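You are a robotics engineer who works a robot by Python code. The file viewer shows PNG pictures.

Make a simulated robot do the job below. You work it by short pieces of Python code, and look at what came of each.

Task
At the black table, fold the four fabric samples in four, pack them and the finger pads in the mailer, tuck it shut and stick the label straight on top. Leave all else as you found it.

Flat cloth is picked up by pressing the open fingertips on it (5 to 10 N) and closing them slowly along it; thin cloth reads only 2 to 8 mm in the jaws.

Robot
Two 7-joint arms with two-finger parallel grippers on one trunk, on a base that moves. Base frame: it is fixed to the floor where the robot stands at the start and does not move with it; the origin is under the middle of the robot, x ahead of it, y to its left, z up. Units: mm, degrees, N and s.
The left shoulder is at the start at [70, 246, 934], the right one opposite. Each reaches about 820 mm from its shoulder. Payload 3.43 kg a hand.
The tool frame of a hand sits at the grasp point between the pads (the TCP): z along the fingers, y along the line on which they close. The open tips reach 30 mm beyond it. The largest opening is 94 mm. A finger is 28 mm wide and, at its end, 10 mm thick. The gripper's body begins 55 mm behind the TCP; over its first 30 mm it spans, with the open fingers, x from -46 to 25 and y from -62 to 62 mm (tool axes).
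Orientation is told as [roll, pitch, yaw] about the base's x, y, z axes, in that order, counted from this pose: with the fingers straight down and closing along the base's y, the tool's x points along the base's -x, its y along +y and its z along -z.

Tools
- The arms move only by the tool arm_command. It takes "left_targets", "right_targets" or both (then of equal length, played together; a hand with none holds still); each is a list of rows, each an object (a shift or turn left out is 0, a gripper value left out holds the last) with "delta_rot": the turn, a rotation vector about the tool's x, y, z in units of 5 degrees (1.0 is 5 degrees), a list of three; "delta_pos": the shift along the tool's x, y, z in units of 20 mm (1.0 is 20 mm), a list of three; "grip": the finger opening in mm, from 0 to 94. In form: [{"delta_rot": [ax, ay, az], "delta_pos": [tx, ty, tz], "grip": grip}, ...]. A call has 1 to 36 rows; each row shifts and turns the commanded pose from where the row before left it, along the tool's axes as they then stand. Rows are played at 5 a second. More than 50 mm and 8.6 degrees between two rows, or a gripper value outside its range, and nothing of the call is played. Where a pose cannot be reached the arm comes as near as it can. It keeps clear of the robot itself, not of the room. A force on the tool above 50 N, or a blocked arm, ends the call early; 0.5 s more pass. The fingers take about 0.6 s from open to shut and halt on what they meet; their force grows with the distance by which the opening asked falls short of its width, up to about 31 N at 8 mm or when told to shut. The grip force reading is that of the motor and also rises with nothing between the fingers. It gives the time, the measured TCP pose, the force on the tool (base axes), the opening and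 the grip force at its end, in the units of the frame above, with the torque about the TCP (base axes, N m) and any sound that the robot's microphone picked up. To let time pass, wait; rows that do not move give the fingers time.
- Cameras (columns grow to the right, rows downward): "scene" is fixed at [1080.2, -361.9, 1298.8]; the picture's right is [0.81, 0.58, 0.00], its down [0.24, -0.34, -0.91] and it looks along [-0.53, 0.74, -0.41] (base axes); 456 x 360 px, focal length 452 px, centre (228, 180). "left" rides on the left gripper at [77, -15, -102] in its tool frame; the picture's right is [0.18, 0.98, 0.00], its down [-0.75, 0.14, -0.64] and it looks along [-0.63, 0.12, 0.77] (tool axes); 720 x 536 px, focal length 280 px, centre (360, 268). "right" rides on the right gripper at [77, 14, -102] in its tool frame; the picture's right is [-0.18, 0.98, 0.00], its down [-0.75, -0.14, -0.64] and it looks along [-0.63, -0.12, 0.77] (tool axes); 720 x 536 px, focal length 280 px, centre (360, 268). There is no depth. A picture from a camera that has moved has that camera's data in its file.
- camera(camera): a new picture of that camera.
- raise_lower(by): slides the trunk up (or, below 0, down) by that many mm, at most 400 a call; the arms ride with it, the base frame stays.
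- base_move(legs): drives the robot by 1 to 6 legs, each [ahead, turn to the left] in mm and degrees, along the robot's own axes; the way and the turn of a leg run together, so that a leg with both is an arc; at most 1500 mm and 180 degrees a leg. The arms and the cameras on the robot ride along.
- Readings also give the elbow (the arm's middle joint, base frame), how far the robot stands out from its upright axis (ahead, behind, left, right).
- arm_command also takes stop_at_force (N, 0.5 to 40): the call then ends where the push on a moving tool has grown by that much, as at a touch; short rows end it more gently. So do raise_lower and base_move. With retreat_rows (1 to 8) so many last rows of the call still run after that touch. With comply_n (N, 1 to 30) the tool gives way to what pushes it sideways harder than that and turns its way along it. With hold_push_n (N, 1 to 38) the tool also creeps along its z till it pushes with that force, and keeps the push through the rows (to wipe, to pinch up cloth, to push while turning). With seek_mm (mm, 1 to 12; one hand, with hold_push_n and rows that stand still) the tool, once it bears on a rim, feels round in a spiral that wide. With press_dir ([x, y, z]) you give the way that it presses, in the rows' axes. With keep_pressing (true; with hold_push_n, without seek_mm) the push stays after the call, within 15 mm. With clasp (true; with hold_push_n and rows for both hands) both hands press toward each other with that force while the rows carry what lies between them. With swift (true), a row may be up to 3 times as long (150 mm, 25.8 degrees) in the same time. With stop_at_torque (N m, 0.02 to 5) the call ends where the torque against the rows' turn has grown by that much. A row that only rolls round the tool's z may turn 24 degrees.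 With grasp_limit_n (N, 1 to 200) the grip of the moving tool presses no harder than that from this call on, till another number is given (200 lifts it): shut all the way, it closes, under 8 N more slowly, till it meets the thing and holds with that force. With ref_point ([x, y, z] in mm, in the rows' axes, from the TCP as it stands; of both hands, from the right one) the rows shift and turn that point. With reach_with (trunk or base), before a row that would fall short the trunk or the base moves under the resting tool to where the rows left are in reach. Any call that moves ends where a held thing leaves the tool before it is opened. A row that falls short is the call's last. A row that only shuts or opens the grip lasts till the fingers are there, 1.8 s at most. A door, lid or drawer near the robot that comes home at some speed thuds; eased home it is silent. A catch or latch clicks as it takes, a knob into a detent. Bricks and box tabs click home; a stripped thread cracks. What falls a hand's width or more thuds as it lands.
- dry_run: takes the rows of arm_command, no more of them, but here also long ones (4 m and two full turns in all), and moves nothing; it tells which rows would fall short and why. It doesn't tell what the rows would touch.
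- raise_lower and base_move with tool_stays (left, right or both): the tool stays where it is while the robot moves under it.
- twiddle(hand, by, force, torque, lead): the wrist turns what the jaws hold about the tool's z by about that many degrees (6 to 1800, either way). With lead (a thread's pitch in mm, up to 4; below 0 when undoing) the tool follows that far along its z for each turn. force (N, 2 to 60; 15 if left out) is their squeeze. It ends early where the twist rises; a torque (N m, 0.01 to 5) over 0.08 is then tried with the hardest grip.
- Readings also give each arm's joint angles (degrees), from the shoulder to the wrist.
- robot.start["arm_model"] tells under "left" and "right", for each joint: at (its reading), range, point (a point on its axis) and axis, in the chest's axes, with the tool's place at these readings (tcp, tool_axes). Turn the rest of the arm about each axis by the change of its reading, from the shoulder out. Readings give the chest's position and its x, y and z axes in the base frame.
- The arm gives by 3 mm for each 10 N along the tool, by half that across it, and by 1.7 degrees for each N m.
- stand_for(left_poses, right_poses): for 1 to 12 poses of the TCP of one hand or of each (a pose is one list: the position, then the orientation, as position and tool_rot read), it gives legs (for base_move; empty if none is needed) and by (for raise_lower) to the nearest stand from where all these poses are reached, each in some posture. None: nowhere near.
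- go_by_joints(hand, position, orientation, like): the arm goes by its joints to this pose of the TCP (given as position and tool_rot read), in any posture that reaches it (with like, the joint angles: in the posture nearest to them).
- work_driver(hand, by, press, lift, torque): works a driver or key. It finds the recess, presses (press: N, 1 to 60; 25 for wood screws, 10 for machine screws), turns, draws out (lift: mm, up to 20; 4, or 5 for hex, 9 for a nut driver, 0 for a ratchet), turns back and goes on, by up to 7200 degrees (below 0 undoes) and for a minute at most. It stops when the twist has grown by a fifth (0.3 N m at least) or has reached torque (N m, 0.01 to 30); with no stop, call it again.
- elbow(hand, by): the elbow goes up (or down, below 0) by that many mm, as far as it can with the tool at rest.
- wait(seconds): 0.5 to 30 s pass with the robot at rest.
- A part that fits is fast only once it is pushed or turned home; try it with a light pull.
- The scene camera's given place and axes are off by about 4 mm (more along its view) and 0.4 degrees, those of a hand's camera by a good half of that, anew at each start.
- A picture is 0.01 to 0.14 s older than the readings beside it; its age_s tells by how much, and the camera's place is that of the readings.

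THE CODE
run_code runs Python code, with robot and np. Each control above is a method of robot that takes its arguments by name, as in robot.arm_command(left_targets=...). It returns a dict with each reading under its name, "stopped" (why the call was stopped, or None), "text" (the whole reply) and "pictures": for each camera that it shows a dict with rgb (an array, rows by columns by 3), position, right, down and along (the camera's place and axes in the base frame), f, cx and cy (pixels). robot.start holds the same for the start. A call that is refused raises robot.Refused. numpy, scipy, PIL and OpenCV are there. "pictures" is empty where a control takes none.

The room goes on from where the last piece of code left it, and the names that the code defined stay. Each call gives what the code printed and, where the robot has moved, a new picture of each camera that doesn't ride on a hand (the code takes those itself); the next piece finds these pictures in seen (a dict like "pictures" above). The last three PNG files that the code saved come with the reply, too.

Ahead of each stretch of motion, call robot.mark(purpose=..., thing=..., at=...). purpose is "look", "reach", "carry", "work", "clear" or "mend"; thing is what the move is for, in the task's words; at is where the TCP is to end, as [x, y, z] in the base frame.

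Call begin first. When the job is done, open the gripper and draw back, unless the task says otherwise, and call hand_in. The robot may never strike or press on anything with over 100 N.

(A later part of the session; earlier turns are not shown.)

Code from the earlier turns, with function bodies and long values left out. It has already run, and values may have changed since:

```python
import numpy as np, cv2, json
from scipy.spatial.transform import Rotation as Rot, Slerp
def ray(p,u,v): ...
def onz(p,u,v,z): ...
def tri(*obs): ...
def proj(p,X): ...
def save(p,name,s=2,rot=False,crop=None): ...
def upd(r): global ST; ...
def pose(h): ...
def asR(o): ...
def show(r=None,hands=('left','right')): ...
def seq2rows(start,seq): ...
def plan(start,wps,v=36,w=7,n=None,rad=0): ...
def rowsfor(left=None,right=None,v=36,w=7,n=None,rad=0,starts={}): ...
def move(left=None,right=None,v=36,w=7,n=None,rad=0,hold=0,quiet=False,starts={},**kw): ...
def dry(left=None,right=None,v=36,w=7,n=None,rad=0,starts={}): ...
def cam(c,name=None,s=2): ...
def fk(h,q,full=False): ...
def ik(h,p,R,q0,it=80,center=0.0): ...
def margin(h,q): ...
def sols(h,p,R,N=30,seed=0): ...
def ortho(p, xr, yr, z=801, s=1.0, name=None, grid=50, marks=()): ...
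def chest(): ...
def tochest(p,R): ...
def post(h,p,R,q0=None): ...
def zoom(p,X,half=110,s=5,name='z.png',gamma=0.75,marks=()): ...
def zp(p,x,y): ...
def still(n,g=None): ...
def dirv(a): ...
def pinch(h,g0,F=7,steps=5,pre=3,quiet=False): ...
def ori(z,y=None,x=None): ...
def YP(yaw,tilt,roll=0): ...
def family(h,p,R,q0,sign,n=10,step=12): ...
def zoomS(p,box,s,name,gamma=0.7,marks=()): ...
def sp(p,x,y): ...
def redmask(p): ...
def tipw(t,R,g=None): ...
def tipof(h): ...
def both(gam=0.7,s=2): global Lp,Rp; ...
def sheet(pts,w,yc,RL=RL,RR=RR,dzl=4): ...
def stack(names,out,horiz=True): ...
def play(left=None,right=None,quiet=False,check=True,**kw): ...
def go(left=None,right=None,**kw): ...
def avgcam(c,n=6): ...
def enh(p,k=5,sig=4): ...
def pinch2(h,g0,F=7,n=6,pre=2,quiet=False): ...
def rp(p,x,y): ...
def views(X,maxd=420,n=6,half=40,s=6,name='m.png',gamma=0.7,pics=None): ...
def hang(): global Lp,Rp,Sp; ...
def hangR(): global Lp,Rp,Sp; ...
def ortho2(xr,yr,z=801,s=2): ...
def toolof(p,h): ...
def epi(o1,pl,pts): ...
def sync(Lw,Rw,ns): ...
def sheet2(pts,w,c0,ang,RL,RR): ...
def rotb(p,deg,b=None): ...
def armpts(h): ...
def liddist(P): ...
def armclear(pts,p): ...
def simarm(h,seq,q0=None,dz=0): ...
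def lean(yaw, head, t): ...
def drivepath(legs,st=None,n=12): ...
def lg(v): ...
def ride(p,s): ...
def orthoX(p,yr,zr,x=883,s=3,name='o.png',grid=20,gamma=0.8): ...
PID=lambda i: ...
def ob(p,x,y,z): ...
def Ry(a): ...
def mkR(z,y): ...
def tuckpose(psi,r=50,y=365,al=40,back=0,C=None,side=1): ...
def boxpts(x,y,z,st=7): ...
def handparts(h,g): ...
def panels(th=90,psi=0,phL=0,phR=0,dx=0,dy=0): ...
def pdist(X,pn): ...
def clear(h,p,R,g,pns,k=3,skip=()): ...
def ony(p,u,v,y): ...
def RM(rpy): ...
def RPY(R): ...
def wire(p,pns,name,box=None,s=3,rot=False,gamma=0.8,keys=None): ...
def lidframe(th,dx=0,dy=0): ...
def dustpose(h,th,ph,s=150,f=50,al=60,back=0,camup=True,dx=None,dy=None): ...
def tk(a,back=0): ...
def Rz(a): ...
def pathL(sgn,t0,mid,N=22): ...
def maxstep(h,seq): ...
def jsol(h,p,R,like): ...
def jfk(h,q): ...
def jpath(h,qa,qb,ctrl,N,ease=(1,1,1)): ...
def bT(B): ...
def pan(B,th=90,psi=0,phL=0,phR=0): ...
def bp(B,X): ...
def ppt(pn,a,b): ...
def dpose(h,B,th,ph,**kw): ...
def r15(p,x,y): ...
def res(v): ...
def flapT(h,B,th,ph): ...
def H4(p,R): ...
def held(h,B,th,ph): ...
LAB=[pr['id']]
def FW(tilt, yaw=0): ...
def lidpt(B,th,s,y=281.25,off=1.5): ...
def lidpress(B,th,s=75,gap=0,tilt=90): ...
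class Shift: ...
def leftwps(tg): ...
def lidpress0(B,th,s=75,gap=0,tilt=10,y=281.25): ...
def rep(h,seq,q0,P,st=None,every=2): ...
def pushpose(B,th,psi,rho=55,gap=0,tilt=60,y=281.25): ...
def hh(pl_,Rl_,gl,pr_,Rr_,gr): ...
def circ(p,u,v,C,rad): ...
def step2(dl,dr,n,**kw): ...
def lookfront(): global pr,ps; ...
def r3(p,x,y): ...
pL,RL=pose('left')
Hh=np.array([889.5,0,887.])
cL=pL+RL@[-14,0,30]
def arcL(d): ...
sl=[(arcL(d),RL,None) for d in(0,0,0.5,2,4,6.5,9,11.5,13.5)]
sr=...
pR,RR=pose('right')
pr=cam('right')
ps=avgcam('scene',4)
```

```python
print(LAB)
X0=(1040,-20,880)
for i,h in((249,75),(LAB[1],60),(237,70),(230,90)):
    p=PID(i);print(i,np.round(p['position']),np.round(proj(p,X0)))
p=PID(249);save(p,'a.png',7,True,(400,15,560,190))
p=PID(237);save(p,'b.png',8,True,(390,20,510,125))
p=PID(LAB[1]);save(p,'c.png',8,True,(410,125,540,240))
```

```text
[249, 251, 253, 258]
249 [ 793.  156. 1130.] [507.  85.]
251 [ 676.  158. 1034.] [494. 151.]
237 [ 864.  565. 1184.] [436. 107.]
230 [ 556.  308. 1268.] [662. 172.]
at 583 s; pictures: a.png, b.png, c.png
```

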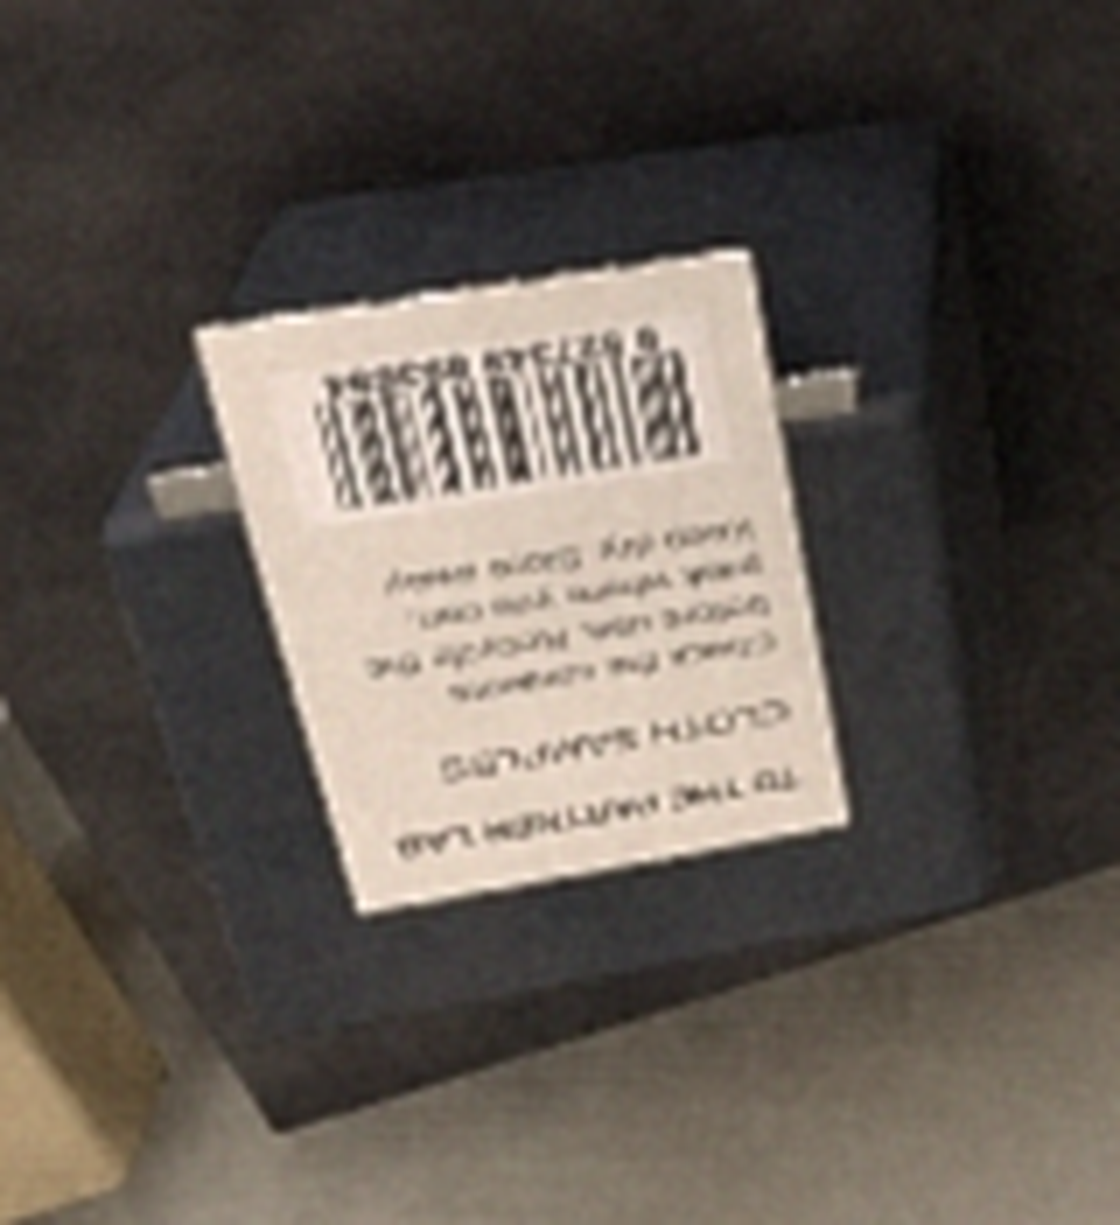

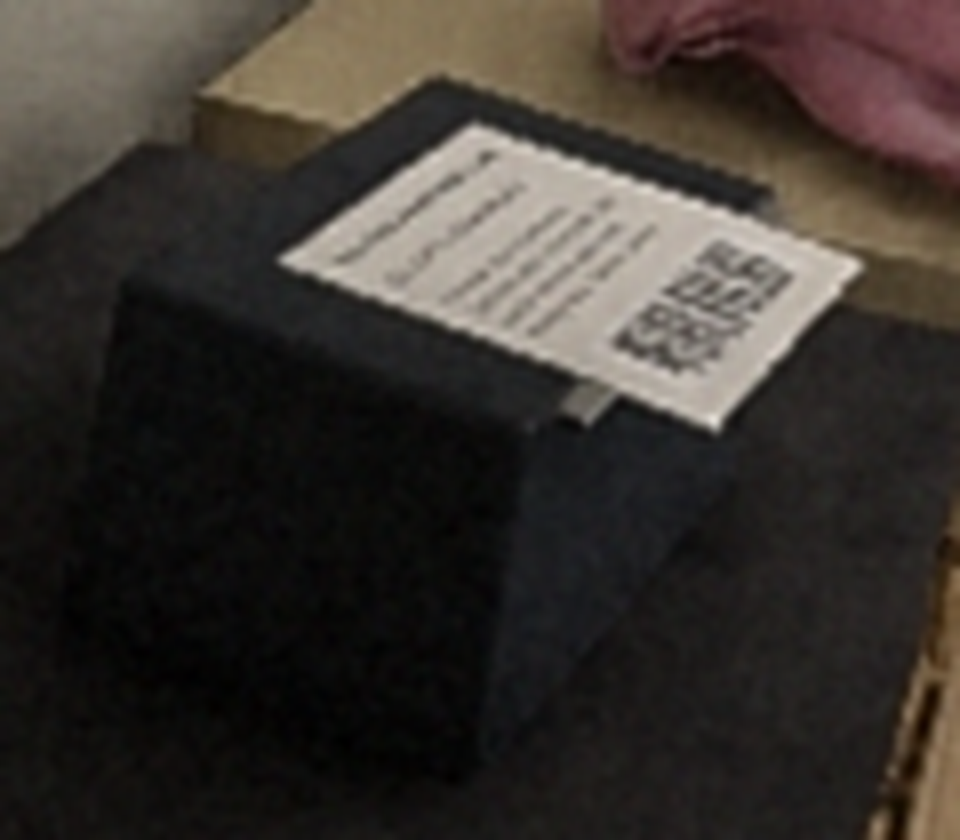

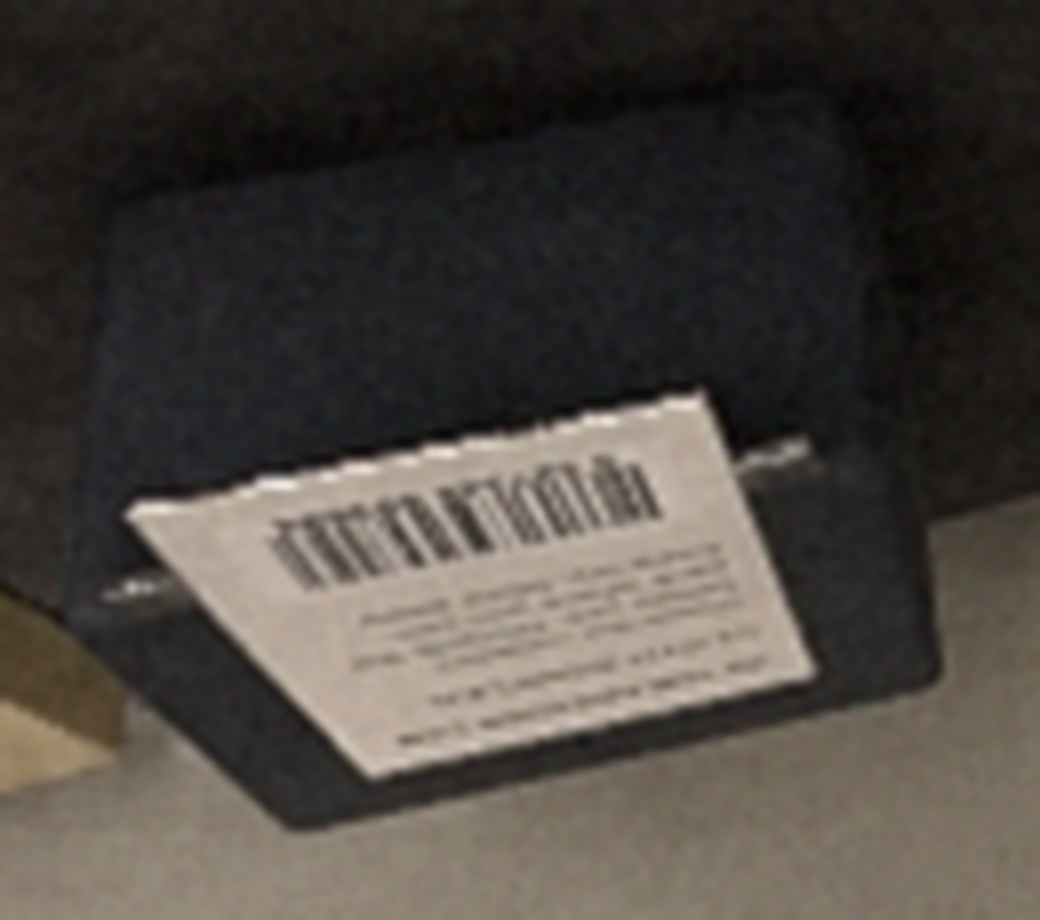

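```python
A=lambda x,y:(PID(249),560-x/7,190-y/7)
Bq=lambda x,y:(PID(237),510-x/8,125-y/8)
Cq=lambda x,y:(PID(251),540-x/8,240-y/8)
pts={'nearL':(A(750,248),Bq(718,432),Cq(706,390)),'nearR':(A(194,328),Bq(866,262),Cq(126,510)),'farL':(A(850,824),Bq(276,262),Cq(818,676)),'farR':(A(359,917),Bq(474,120),Cq(370,780)),
 'peelL':(A(858,368),Bq(588,422),Cq(808,440)),'peelR':(A(146,476),None,Cq(104,596)),
 'blkTopNL':(A(925,412),Bq(530,430),Cq(872,470)),'blkTopFL':(A(995,895),Bq(122,280),Cq(942,680)),'blkTopFR':(A(258,1040),Bq(436,76),Cq(290,832)),'blkBotNL':(A(940,120),Bq(470,778),Cq(835,90))}
LP={}
for k,o in pts.items():
    o=[x for x in o if x];X,e=tri(*o);LP[k]=X;print(k,np.round(X,1),e,np.round(tri(o[0],o[-1])[0],1))
print(np.linalg.norm(LP['nearL']-LP['nearR']),np.linalg.norm(LP['nearL']-LP['farL']))
```

```text
nearL [979.2  57.6 870.6] [1.7, 3.6, 1.9] [979.4  57.2 872.7]
nearR [965.6 -19.2 871. ] [1.6, 4.0, 2.5] [964.9 -18.8 874.1]
farL [1093.6   37.7  872.7] [1.7, 3.9, 2.3] [1092.2   37.7  875.7]
farR [1079.2  -38.5  873.7] [1.7, 3.9, 2.3] [1078.5  -38.4  876.3]
peelL [1006.2   64.8  870.2] [1.6, 2.9, 1.6] [1007.6   64.1  870.9]
peelR [986.5 -34.  874.9] [0.2, 0.2] [986.5 -34.  874.9]
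blkTopNL [1016.5   72.3  872. ] [1.5, 4.1, 2.9] [1016.1   71.9  874.7]
blkTopFL [1122.1   53.9  870.3] [1.7, 3.4, 1.7] [1123.    53.2  871.6]
blkTopFR [1101.5  -64.2  870.2] [2.3, 4.5, 2.3] [1101.6  -64.6  872.6]
blkBotNL [1016.4   71.4  799.2] [0.7, 2.9, 2.3] [1013.6   71.8  803.8]
77.99838582362003 116.19397229400678
at 583 s; pictures: none, as the robot has not moved
```

```python
def LV(yaw,tilt): # fingers along heading, 'tilt' below level, jaws closing vertically, camera to the right
    return Rz(yaw)@Ry(tilt)@mkR([1,0,0],[0,0,-1])
LN=np.array([972.3,19.2,873.]);LY=-10.
dL=np.array([np.cos(np.radians(LY)),np.sin(np.radians(LY)),0])
pinchL=(LN+(15-30)*dL,LV(LY,0));preLab=(LN+(-45-30)*dL,LV(LY,0))
place=(np.array([717,282,914.]),LV(0,12))
for dz in(0,-120):
  with Shift([0,0,dz]):
    c,A_=chest()
    for nm,tg in(('pinch',pinchL),('place',place)):
        print(dz,nm)
        for q in sols('right',A_.T@(tg[0]-c),A_.T@tg[1],40)[:5]: print('   ',np.round(q),round(margin('right',q)),np.round(jfk('right',q)[2][3]),np.round(jfk('right',q)[2][4]))
print(clear('right',*pinchL,30,pan([8,0,0],0,90,90,90),4))
```

```text
0 pinch
    [ 44.  19. 108.  41. 125. -52.  61.] 39 [ 505.  -32. 1059.] [592. -22. 991.]
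    [  65.   15.   50.   41.  -45.   67. -136.] 36 [ 551.  -18. 1117.] [ 634.  -10. 1043.]
    [  70.    9.   29.   41.  -29.   70. -128.] 32 [ 564.    5. 1133.] [ 646.   11. 1058.]
    [  73.   -1.    3.   41.   -8.   70. -118.] 22 [ 570.   41. 1142.] [ 651.   45. 1066.]
    [ 36.  15. 132.  41. 101. -43.  57.] 15 [ 486.  -16. 1037.] [575.  -8. 970.]
0 place
    [  7.  13. 121.  99. 137. -70.  10.] 26 [352.  -1. 972.] [413.  88. 946.]
    [ 24.  19. 104.  99. -76.  87. 155.] 17 [ 422.  -32. 1000.] [465.  65. 967.]
    [  87.   -6.   37.   99. -131. -116.   94.] 17 [ 587.   85. 1220.] [ 589.  152. 1131.]
    [  95.  -17.   29.   99.  -14.  112. -151.] 6 [ 577.  134. 1251.] [ 581.  188. 1155.]
    [  82.    0.   43.   99.  -37.  118. -172.] 0 [ 586.   55. 1194.] [ 588.  129. 1112.]
-120 pinch
    [  99.    8.   14.   73.  -18.   77. -128.] 31 [ 590.    1. 1151.] [ 666.   14. 1071.]
    [ 100.   -6.   -3.   73. -143.  -74.  107.] 17 [ 591.   62. 1157.] [ 666.   61. 1075.]
    [ 45.  34. 114.  73. 147. -53.  33.] 17 [ 490. -105.  966.] [587. -70. 926.]
    [ 29.  22. 146.  73. 130. -37.  13.] 1 [456. -57. 907.] [560. -32. 880.]
    [ 66.  37.  81.  73. 164. -65.  51.] 0 [ 527. -114. 1031.] [616. -76. 977.]
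-120 place
    [ 31.  21. 107. 116. -70.  99. 134.] 28 [452. -40. 899.] [490.  65. 901.]
    [ 106.   -0.   46.  116. -121. -117.   89.] 23 [ 586.   58. 1197.] [ 587.  136. 1118.]
    [  2.   5. 130. 116. 145. -73. -15.] 17 [333.  33. 846.] [403. 118. 862.]
    [ 120.  -16.   37.  116.    1.  105. -147.] 7 [ 551.  132. 1253.] [ 562.  190. 1159.]
    [ 105.    1.   47.  116.  -22.  118. -172.] 0 [ 588.   50. 1189.] [ 589.  130. 1113.]
[(13.0, 'body', 'table'), (27.0, 'wrist', 'table'), (37.0, 'cam', 'table'), (37.2, 'wrist', 'wR')]
at 583 s; pictures: none, as the robot has not moved
```

```python
def LV(yaw,tilt=0): return Rz(yaw)@Ry(tilt)@mkR([1,0,0],[0,0,1])
print(np.round(LV(0),2))
HY=6.
def labT(N,yaw,tilt=0): return H4(np.array(N,float),Rz(yaw)@Ry(tilt))
pin=(LN+15*dL-30*LV(HY)[:,2],LV(HY));print(pin[0])
GL=np.linalg.inv(labT(LN,LY))@H4(*pin)
def labhold(N,yaw,tilt): M=labT(N,yaw,tilt)@GL;return M[:3,3],M[:3,:3]
def placeP(g,h=0,xf=846.): return labhold(np.array([xf,282,889.+h])-116*(Ry(g)@[1,0,0]),0,g)
PC=pan([8,0,0],0,90,90,90)
for g in(10,12,15,18): print(g,placeP(g)[0],clear('right',*placeP(g),2,PC,2),clear('right',*placeP(g),10,PC,1))
print(clear('right',*pin,30,PC,4),clear('right',pin[0]-55*pin[1][:,2],pin[1],30,PC,4))
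for dz in(0,-100):
  with Shift([0,0,dz]):
    c,A_=chest()
    for nm,tg in(('pinch',pin),('place',placeP(15))):
        print(dz,nm)
        for q in sols('right',A_.T@(tg[0]-c),A_.T@tg[1],40)[:4]: print('   ',np.round(q),round(margin('right',q)),np.round(jfk('right',q)[2][3]),np.round(jfk('right',q)[2][4]))
```

```text
[[0. 0. 1.]
 [1. 0. 0.]
 [0. 1. 0.]]
[957.2  13.5 873. ]
10 [718.1 273.7 911.5] [(2.3, 'f-', 'lid'), (8.7, 'f-', 'tuck')] [(-1.4, 'f-', 'lid')]
12 [719.  273.7 916. ] [(6.5, 'f-', 'lid'), (12.1, 'body', 'front')] [(2.6, 'f-', 'lid')]
15 [720.6 273.7 922.6] [(12.8, 'f-', 'lid'), (14.1, 'body', 'front')] [(8.9, 'f-', 'lid')]
18 [722.5 273.7 929.1] [(16.5, 'body', 'front'), (19.0, 'f-', 'lid')] [(15.2, 'f-', 'lid')]
[(13.0, 'body', 'table'), (27.0, 'wrist', 'table'), (41.0, 'f-', 'table'), (44.0, 'cam', 'wR')] [(13.0, 'body', 'table'), (27.0, 'wrist', 'table'), (41.0, 'f-', 'table'), (49.7, 'cam', 'wR')]
0 pinch
    [ 48.  26.  97.  41. 104. -44. -95.] 39 [ 507.  -64. 1076.] [ 593.  -65. 1006.]
    [ 56.  26.  77.  41. 122. -51. -92.] 39 [ 523.  -63. 1096.] [ 608.  -64. 1024.]
    [ 56.  25.  75.  41. -83.  51.  62.] 39 [ 525.  -62. 1098.] [ 610.  -63. 1026.]
    [ 63.  22.  54.  41. -70.  58.  64.] 39 [ 541.  -51. 1116.] [ 625.  -53. 1043.]
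0 place
    [ 66.  27.  62. 108. -53.  87.   3.] 36 [ 543.  -71. 1135.] [ 560.   19. 1071.]
    [ 35.  32.  96. 108. -59.  70. -13.] 36 [ 452.  -93. 1043.] [ 493.    3. 1004.]
    [ 86.  12.  42. 108. -43.  96.  18.] 35 [ 586.   -7. 1212.] [ 592.   66. 1129.]
    [ 100.   -9.   25.  108. -147.  -99.  -79.] 14 [ 586.   95. 1278.] [ 592.  141. 1177.]
-100 pinch
    [ 63.  41.  83.  69. -69.  45.  41.] 64 [ 510. -134. 1045.] [ 601. -111.  987.]
    [ 75.  39.  63.  69. -64.  53.  46.] 62 [ 532. -124. 1080.] [ 619. -103. 1014.]
    [ 87.  30.  38.  69. -55.  63.  54.] 53 [ 559.  -94. 1121.] [ 640.  -79. 1046.]
    [ 96.   9.   5.  69. -38.  74.  71.] 32 [ 589.   -8. 1157.] [ 664.  -12. 1075.]
-100 place
    [104.  14.  43. 122. -30.  96.  18.] 22 [ 584.  -13. 1206.] [ 591.   65. 1128.]
    [ 76.  32.  68. 122. -42.  90.  -8.] 22 [ 550.  -95. 1082.] [ 567.    6. 1038.]
    [ 40.  35. 102. 122. -48.  78. -30.] 22 [ 467. -105.  964.] [506.  -2. 952.]
    [ 117.   -2.   33.  122. -143.  -95.  -86.] 21 [ 571.   63. 1265.] [ 581.  120. 1170.]
at 583 s; pictures: none, as the robot has not moved
```

```python
pR,RR=pose('right');pL,RL=pose('left')
preP=(pin[0]-55*pin[1][:,2],pin[1])
S_=Slerp([0,1],Rot.from_matrix([RR,preP[1]]));sm=lambda t:S_(t).as_matrix()
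print(np.degrees(Rot.from_matrix(RR.T@preP[1]).magnitude()))
wps=[(pR+[0,-3,35],sm(0.03),66),((745,170,985),sm(0.35),40),((830,40,965),sm(0.72),30),((885,8,900),sm(0.96),30),(*preP,30)]
seq=plan(pose('right'),wps,v=36,w=7.5,rad=25)
rep('right',seq,None,PC,None,2)
sl=[(pL+[0,0,min(28,9*(i+1))],RL,None) for i in range(len(seq))]
print(robot.dry_run(right_targets=seq2rows(pose('right'),seq),left_targets=seq2rows(pose('left'),sl))['text'])
print([hh(a[0],a[1],66,b[0],b[1],66) for a,b in zip(sl,seq)][:8])
```

```text
105.24552708277442
steps 33 7.5 15
min (13.0, 'body', 'table') maxerr 0.0
   [700. 270. 946.] [ 0.6 -0.  -0.8] [ 86.  20.  67. 111.  13.  92.  76.] 0.0 [ 581.  -37. 1224.] (24.7, 'f-', 'lid')
   [719. 228. 966.] [ 0.7 -0.1 -0.7] [ 94.  22.  60. 115.   9.  94.  68.] 0.0 [ 579.  -50. 1260.] (40.3, 'f-', 'lid')
   [740. 181. 981.] [ 0.8 -0.1 -0.6] [101.  25.  52. 118.   2.  94.  62.] 0.0 [ 572.  -66. 1288.] (52.1, 'f-', 'lid')
   [770. 133. 979.] [ 0.9 -0.2 -0.5] [104.  27.  42. 117.  -9.  91.  58.] 0.0 [ 565.  -80. 1300.] (51.1, 'body', 'front')
   [802.  83. 972.] [ 0.9 -0.1 -0.3] [105.  29.  32. 113. -21.  87.  56.] 0.0 [ 560.  -90. 1300.] (60.5, 'body', 'wR')
   [835.  39. 958.] [ 1.  -0.1 -0.2] [103.  29.  24. 104. -34.  84.  56.] 0.0 [ 560.  -92. 1288.] (70.8, 'body', 'wR')
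   [867.  18. 921.] [ 1.   0.  -0.1] [ 93.  24.  20.  87. -45.  84.  57.] 0.0 [ 572.  -71. 1244.] (59.4, 'body', 'table')
   [903.   8. 873.] [1.  0.1 0. ] [ 79.  17.  18.  63. -51.  81.  61.] 0.0 [ 570.  -42. 1175.] (13.0, 'body', 'table')
every row is in reach
[24, 25, 25, 27, 31, 32, 23, 29]
at 583 s; pictures: scene
```

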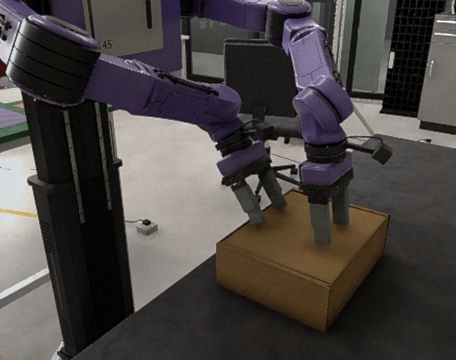

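```python
wps=[(pR+[-2,-8,32],sm(0.02),66),((715,190,975),sm(0.2),40),((820,45,965),sm(0.68),30),((885,8,905),sm(0.96),30),(preP[0]+[0,0,2],preP[1],30)]
seq=plan(pose('right'),wps,v=36,w=7.5,rad=22)
sl=[(pL+np.array([8,10,30])*min(1,(i+1)/4),RL,None) for i in range(len(seq))]
print(len(seq),[hh(a[0],a[1],66,b[0],b[1],66) for a,b in zip(sl,seq)],min(clear('right',p,R,g,PC,1)[0] for p,R,g in seq[1:]))
robot.mark(purpose='reach',thing='label',at=list(np.round(pin[0])))
play(left=sl,right=seq,quiet=True);show()
pr=avgcam('right',3);mk=[LP[k] for k in('nearL','nearR','farL','farR')]
zoom(pr,LN,130,5,'r.png',0.7,marks=[np.r_[m[:2],873] for m in mk])
ps=avgcam('scene',4);zoomS(ps,(200,170,400,340),6,'s.png')
pl=cam('left');save(pl,'l.png',1.5,True)
```

```text
16 [28, 34, 44, 49, 43, 40, 42, 50, 62, 73, 85, 94, 109, 123, 139, 145] (15.0, 'body', 'table')
t 586.5 stopped: None base [234.3, 288.3, -0.6] chest [234.2, 284.9, 1255.7]
  left [838.0, 291.3, 952.0] [-0.1, 9.9, 179.9] F [0.3, 0.1, -0.1] T [-0.02, 0.04, 0.01] w 65.6 gf 0.1 J [83.9, 8.1, 78.4, 62.1, 57.7, 83.9, 33.1] el [595.0, 540.0, 1219.0]
  right [902.7, 8.2, 872.9] [89.7, 0.0, -83.7] F [-0.8, 2.6, -1.0] T [-0.06, -0.23, -0.38] w 29.6 gf 0.1 J [78.9, 18.4, 19.8, 62.9, -52.5, 80.4, 61.0] el [569.0, -46.0, 1175.0]
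  >> left joints allow a turn about the tool's z of: [210.0, -180.0]
  >> right joints allow a turn about the tool's z of: [120.0, -270.0]
at 587 s; pictures: scene, r.png, s.png, l.png
```

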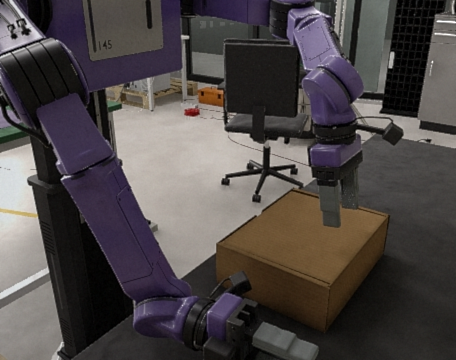

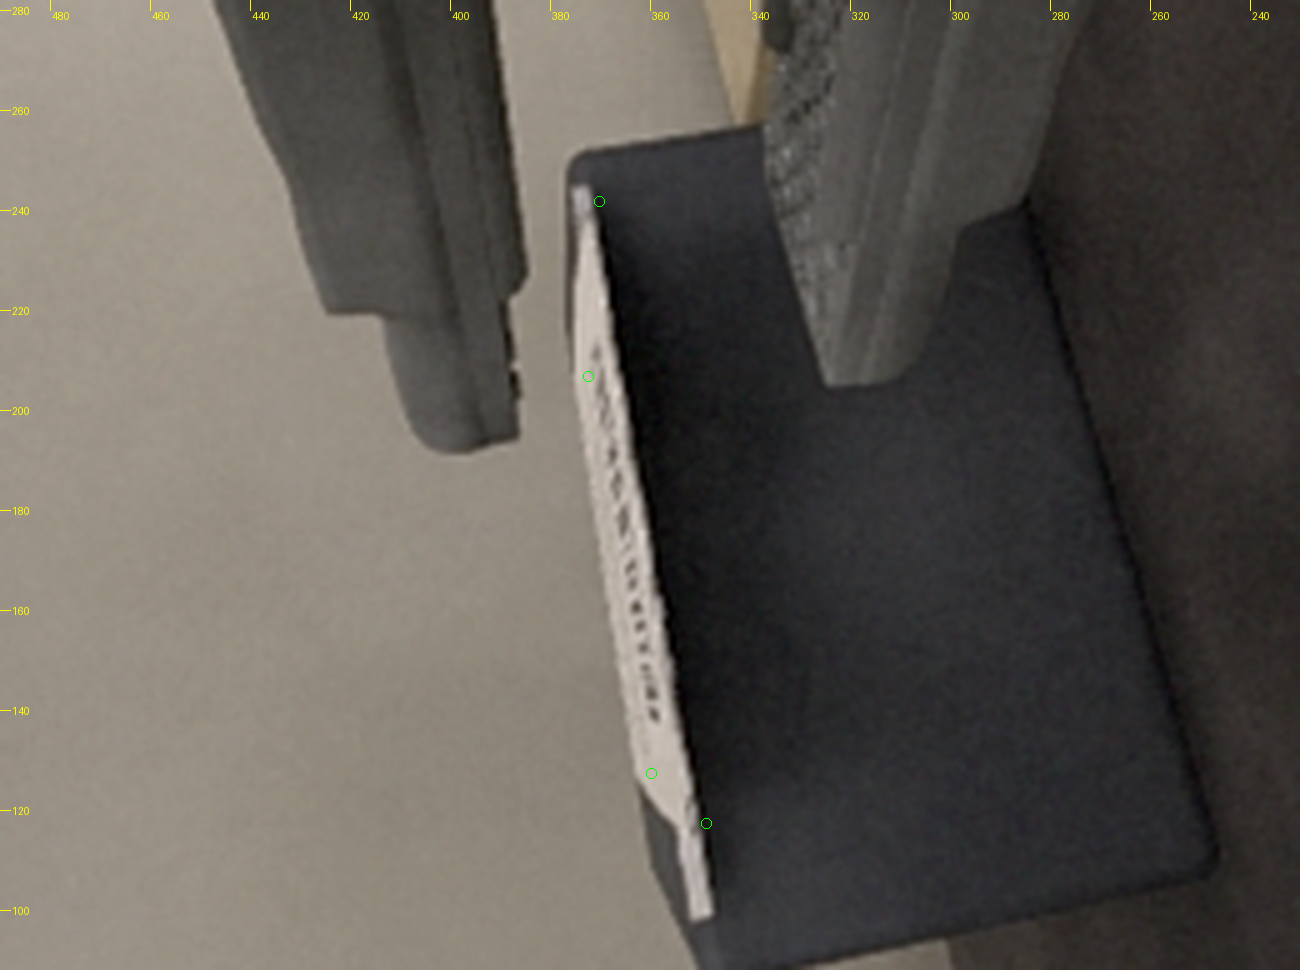

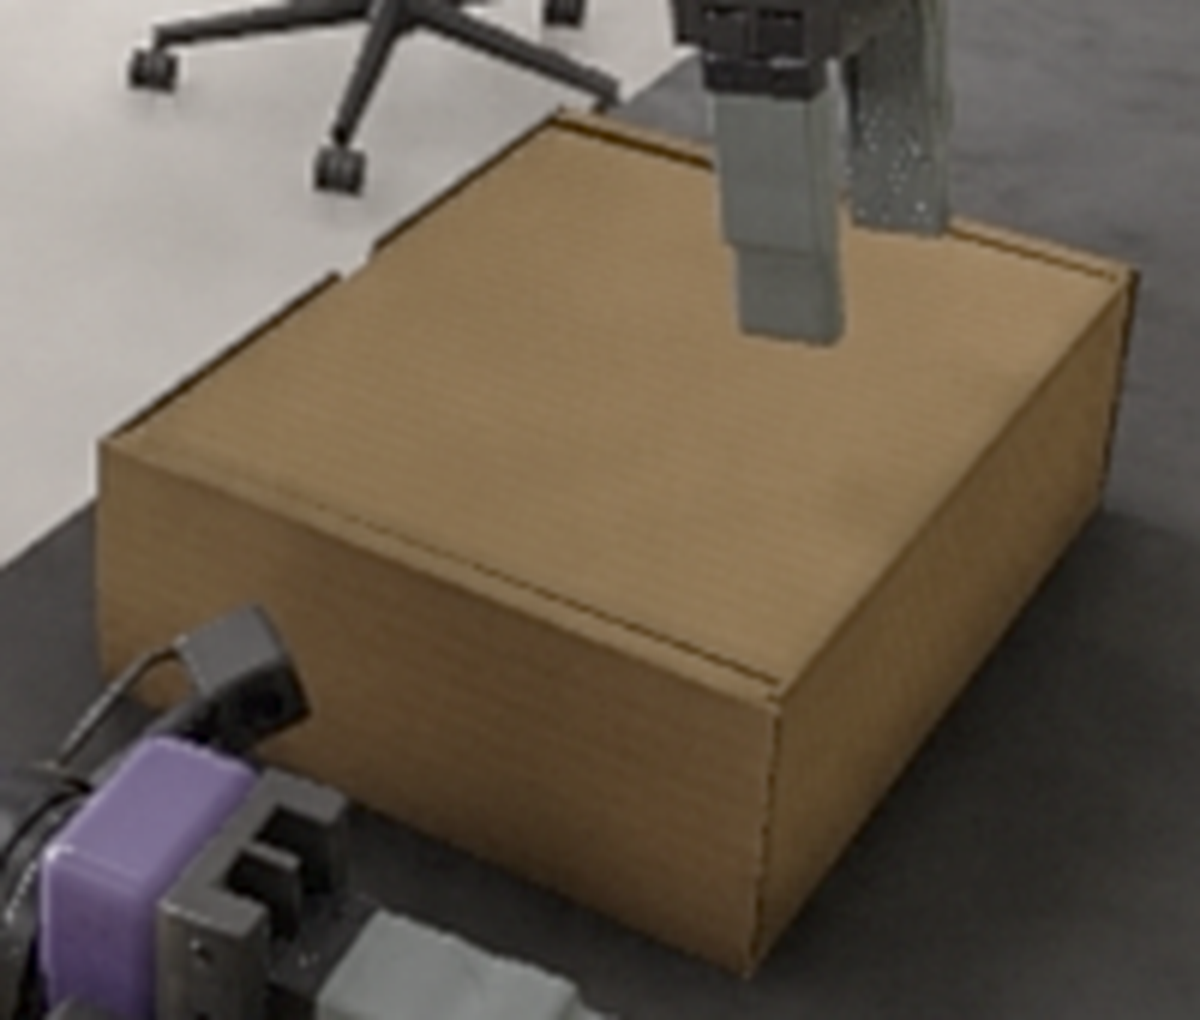

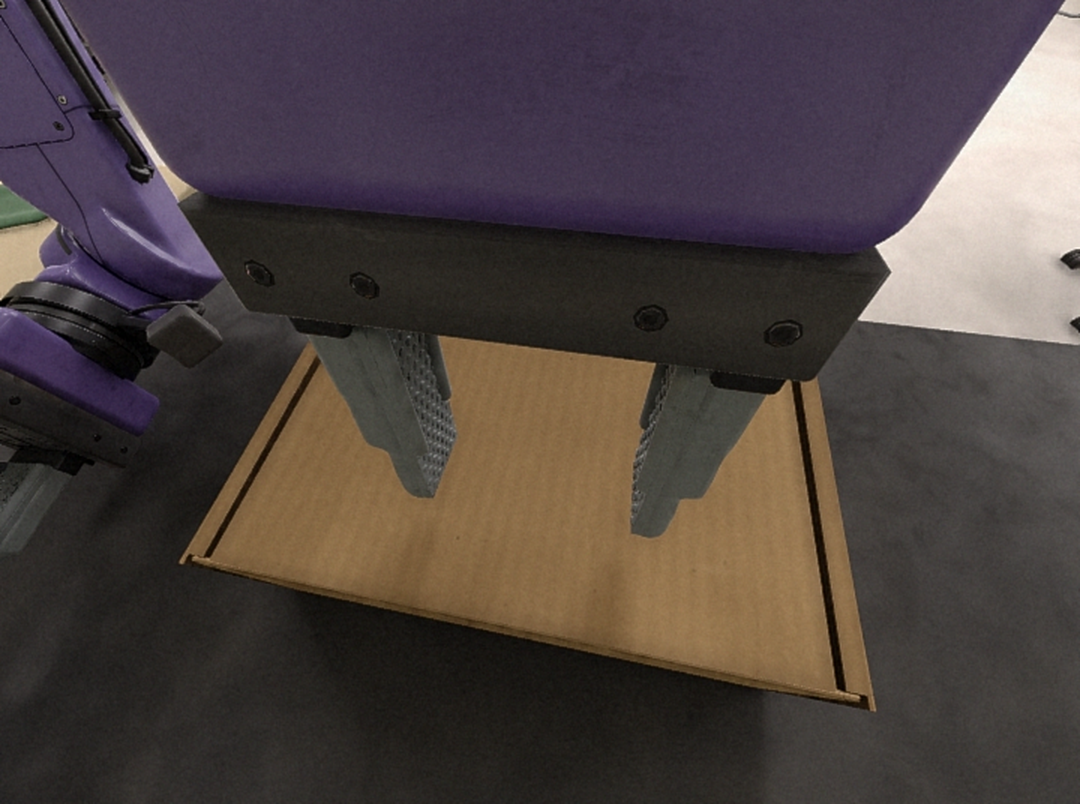

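```python
zoom(pr,LN,90,9,'r.png',0.7);print(pr['zb'])
```

```text
((270, 118, 450, 252), 9)
at 587 s; pictures: r.png
```

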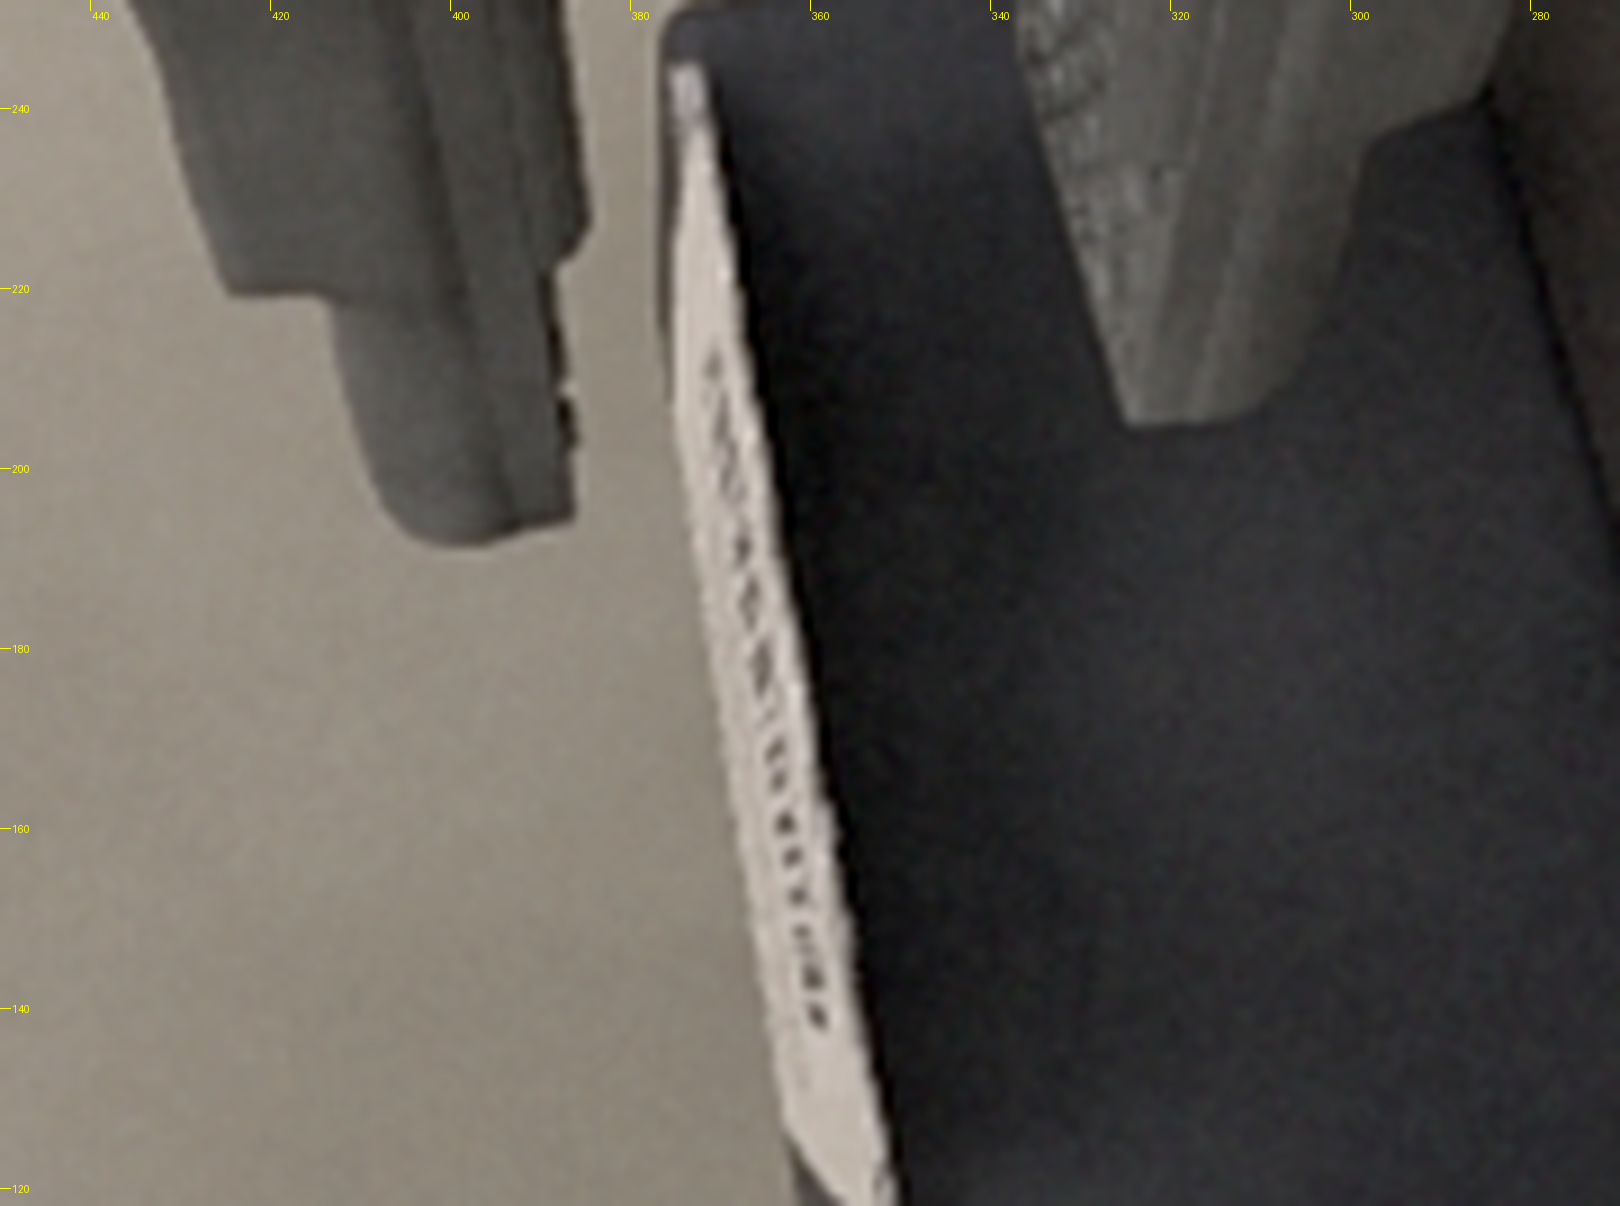

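```python
LN[2]=874.5
pin=(LN+15*dL-30*LV(HY)[:,2],LV(HY))
seq=plan(pose('right'),[(*pin,None)],n=4);seq=[(p,R,g) for (p,R,_),g in zip(seq,(30,28,24,18))]+[(*pin,0),(*pin,0),(*pin,0)]
play(right=seq,quiet=True);show(None,('right',))
pr=avgcam('right',3);zoom(pr,LN,170,4,'r.png',0.7)
pl=cam('left');save(pl,'l.png',1.5,True)
```

```text
t 588.6 stopped: None base [234.3, 288.3, -0.6] chest [233.8, 285.1, 1255.7]
  right [957.7, 12.9, 876.3] [90.1, 0.0, -84.3] F [-0.8, 2.6, 2.4] T [-0.19, -0.39, -0.64] w 0.3 gf 29.7 J [71.8, 13.2, 22.6, 42.3, -48.0, 66.4, 70.2] el [563.0, -19.0, 1141.0]
  >> right joints allow a turn about the tool's z of: [110.0, -270.0]
at 589 s; pictures: scene, r.png, l.png
```

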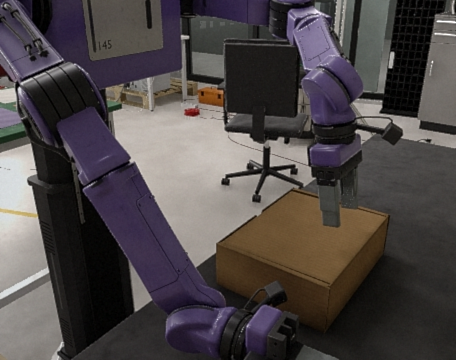

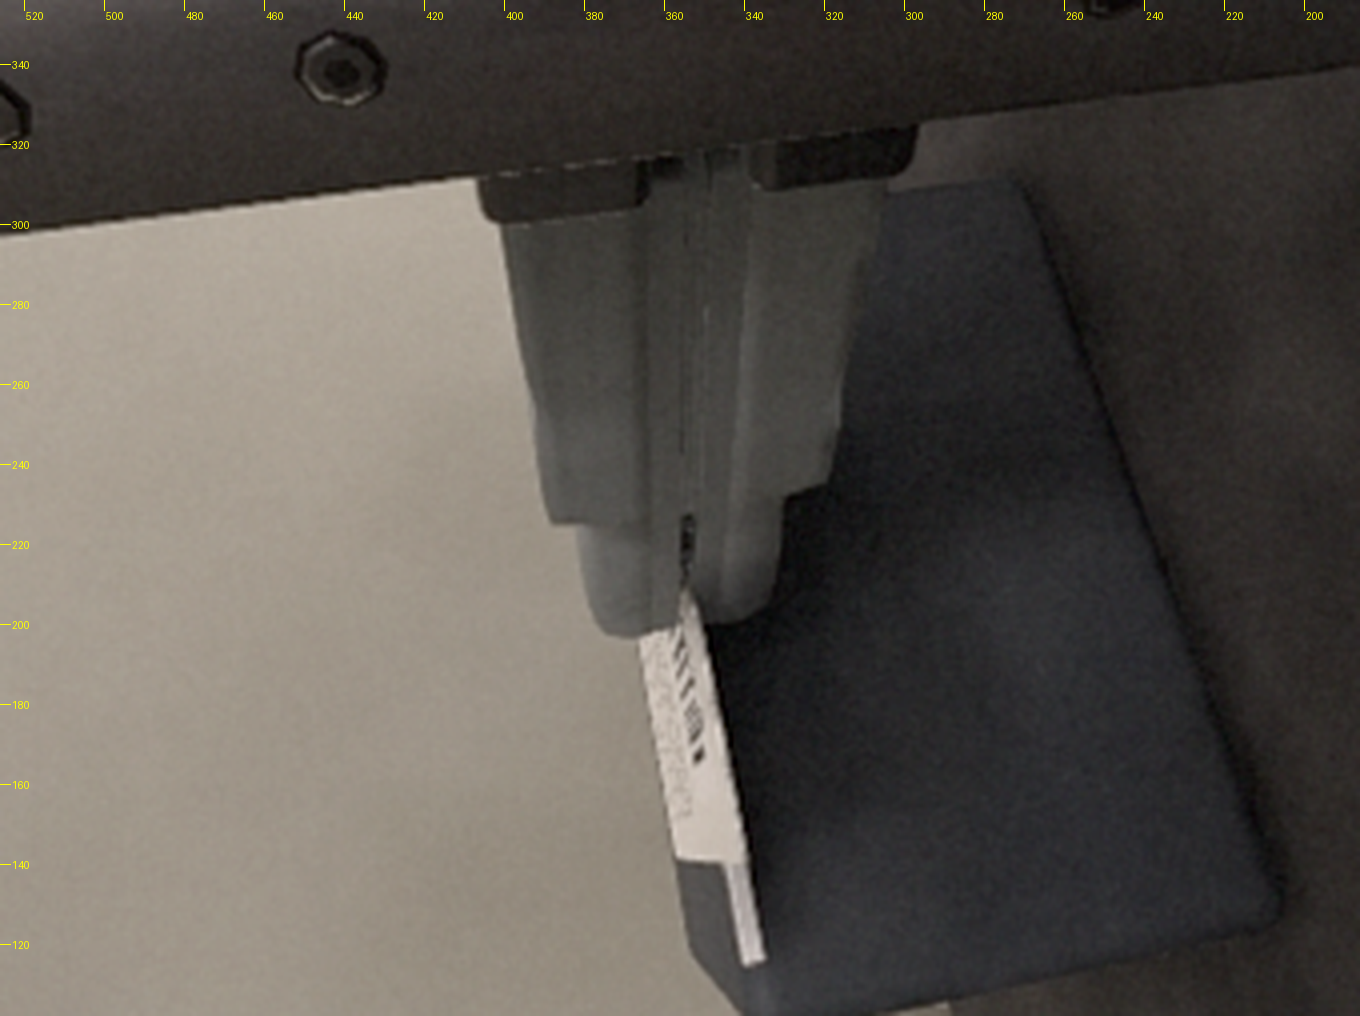

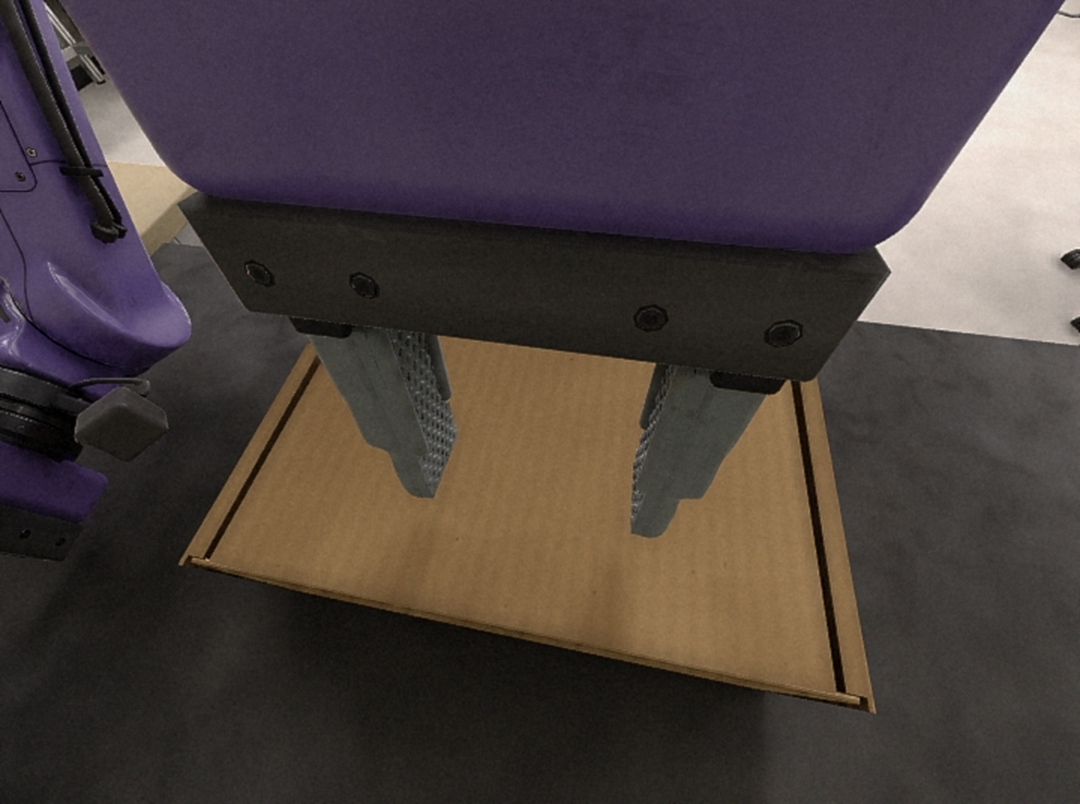

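```python
pR,RR=pose('right');LN[2]=pR[2];GL=np.linalg.inv(labT(LN,LY))@H4(pR,RR)
robot.mark(purpose='carry',thing='label',at=list(np.round(placeP(15)[0])))
r=go(right=[(pR-6*dL+[0,0,5],RR),(pR-22*dL+[0,0,24],RR)],v=7,stop_at_force=14,quiet=True);show(None,('right',))
pr=avgcam('right',3);save(pr,'r.png',2,True)
pl=cam('left');save(pl,'l.png',1.5,True)
```

```text
t 590.4 stopped: None base [234.3, 288.3, -0.6] chest [234.5, 284.8, 1255.7]
  right [936.4, 16.4, 898.8] [89.7, 0.1, -84.2] F [0.0, 2.5, -1.0] T [-0.06, -0.22, -0.37] w 0.3 gf 29.8 J [81.1, 17.0, 21.2, 59.7, -48.8, 73.6, 63.0] el [574.0, -39.0, 1185.0]
  >> right joints allow a turn about the tool's z of: [120.0, -270.0]
at 590 s; pictures: scene, r.png, l.png
```

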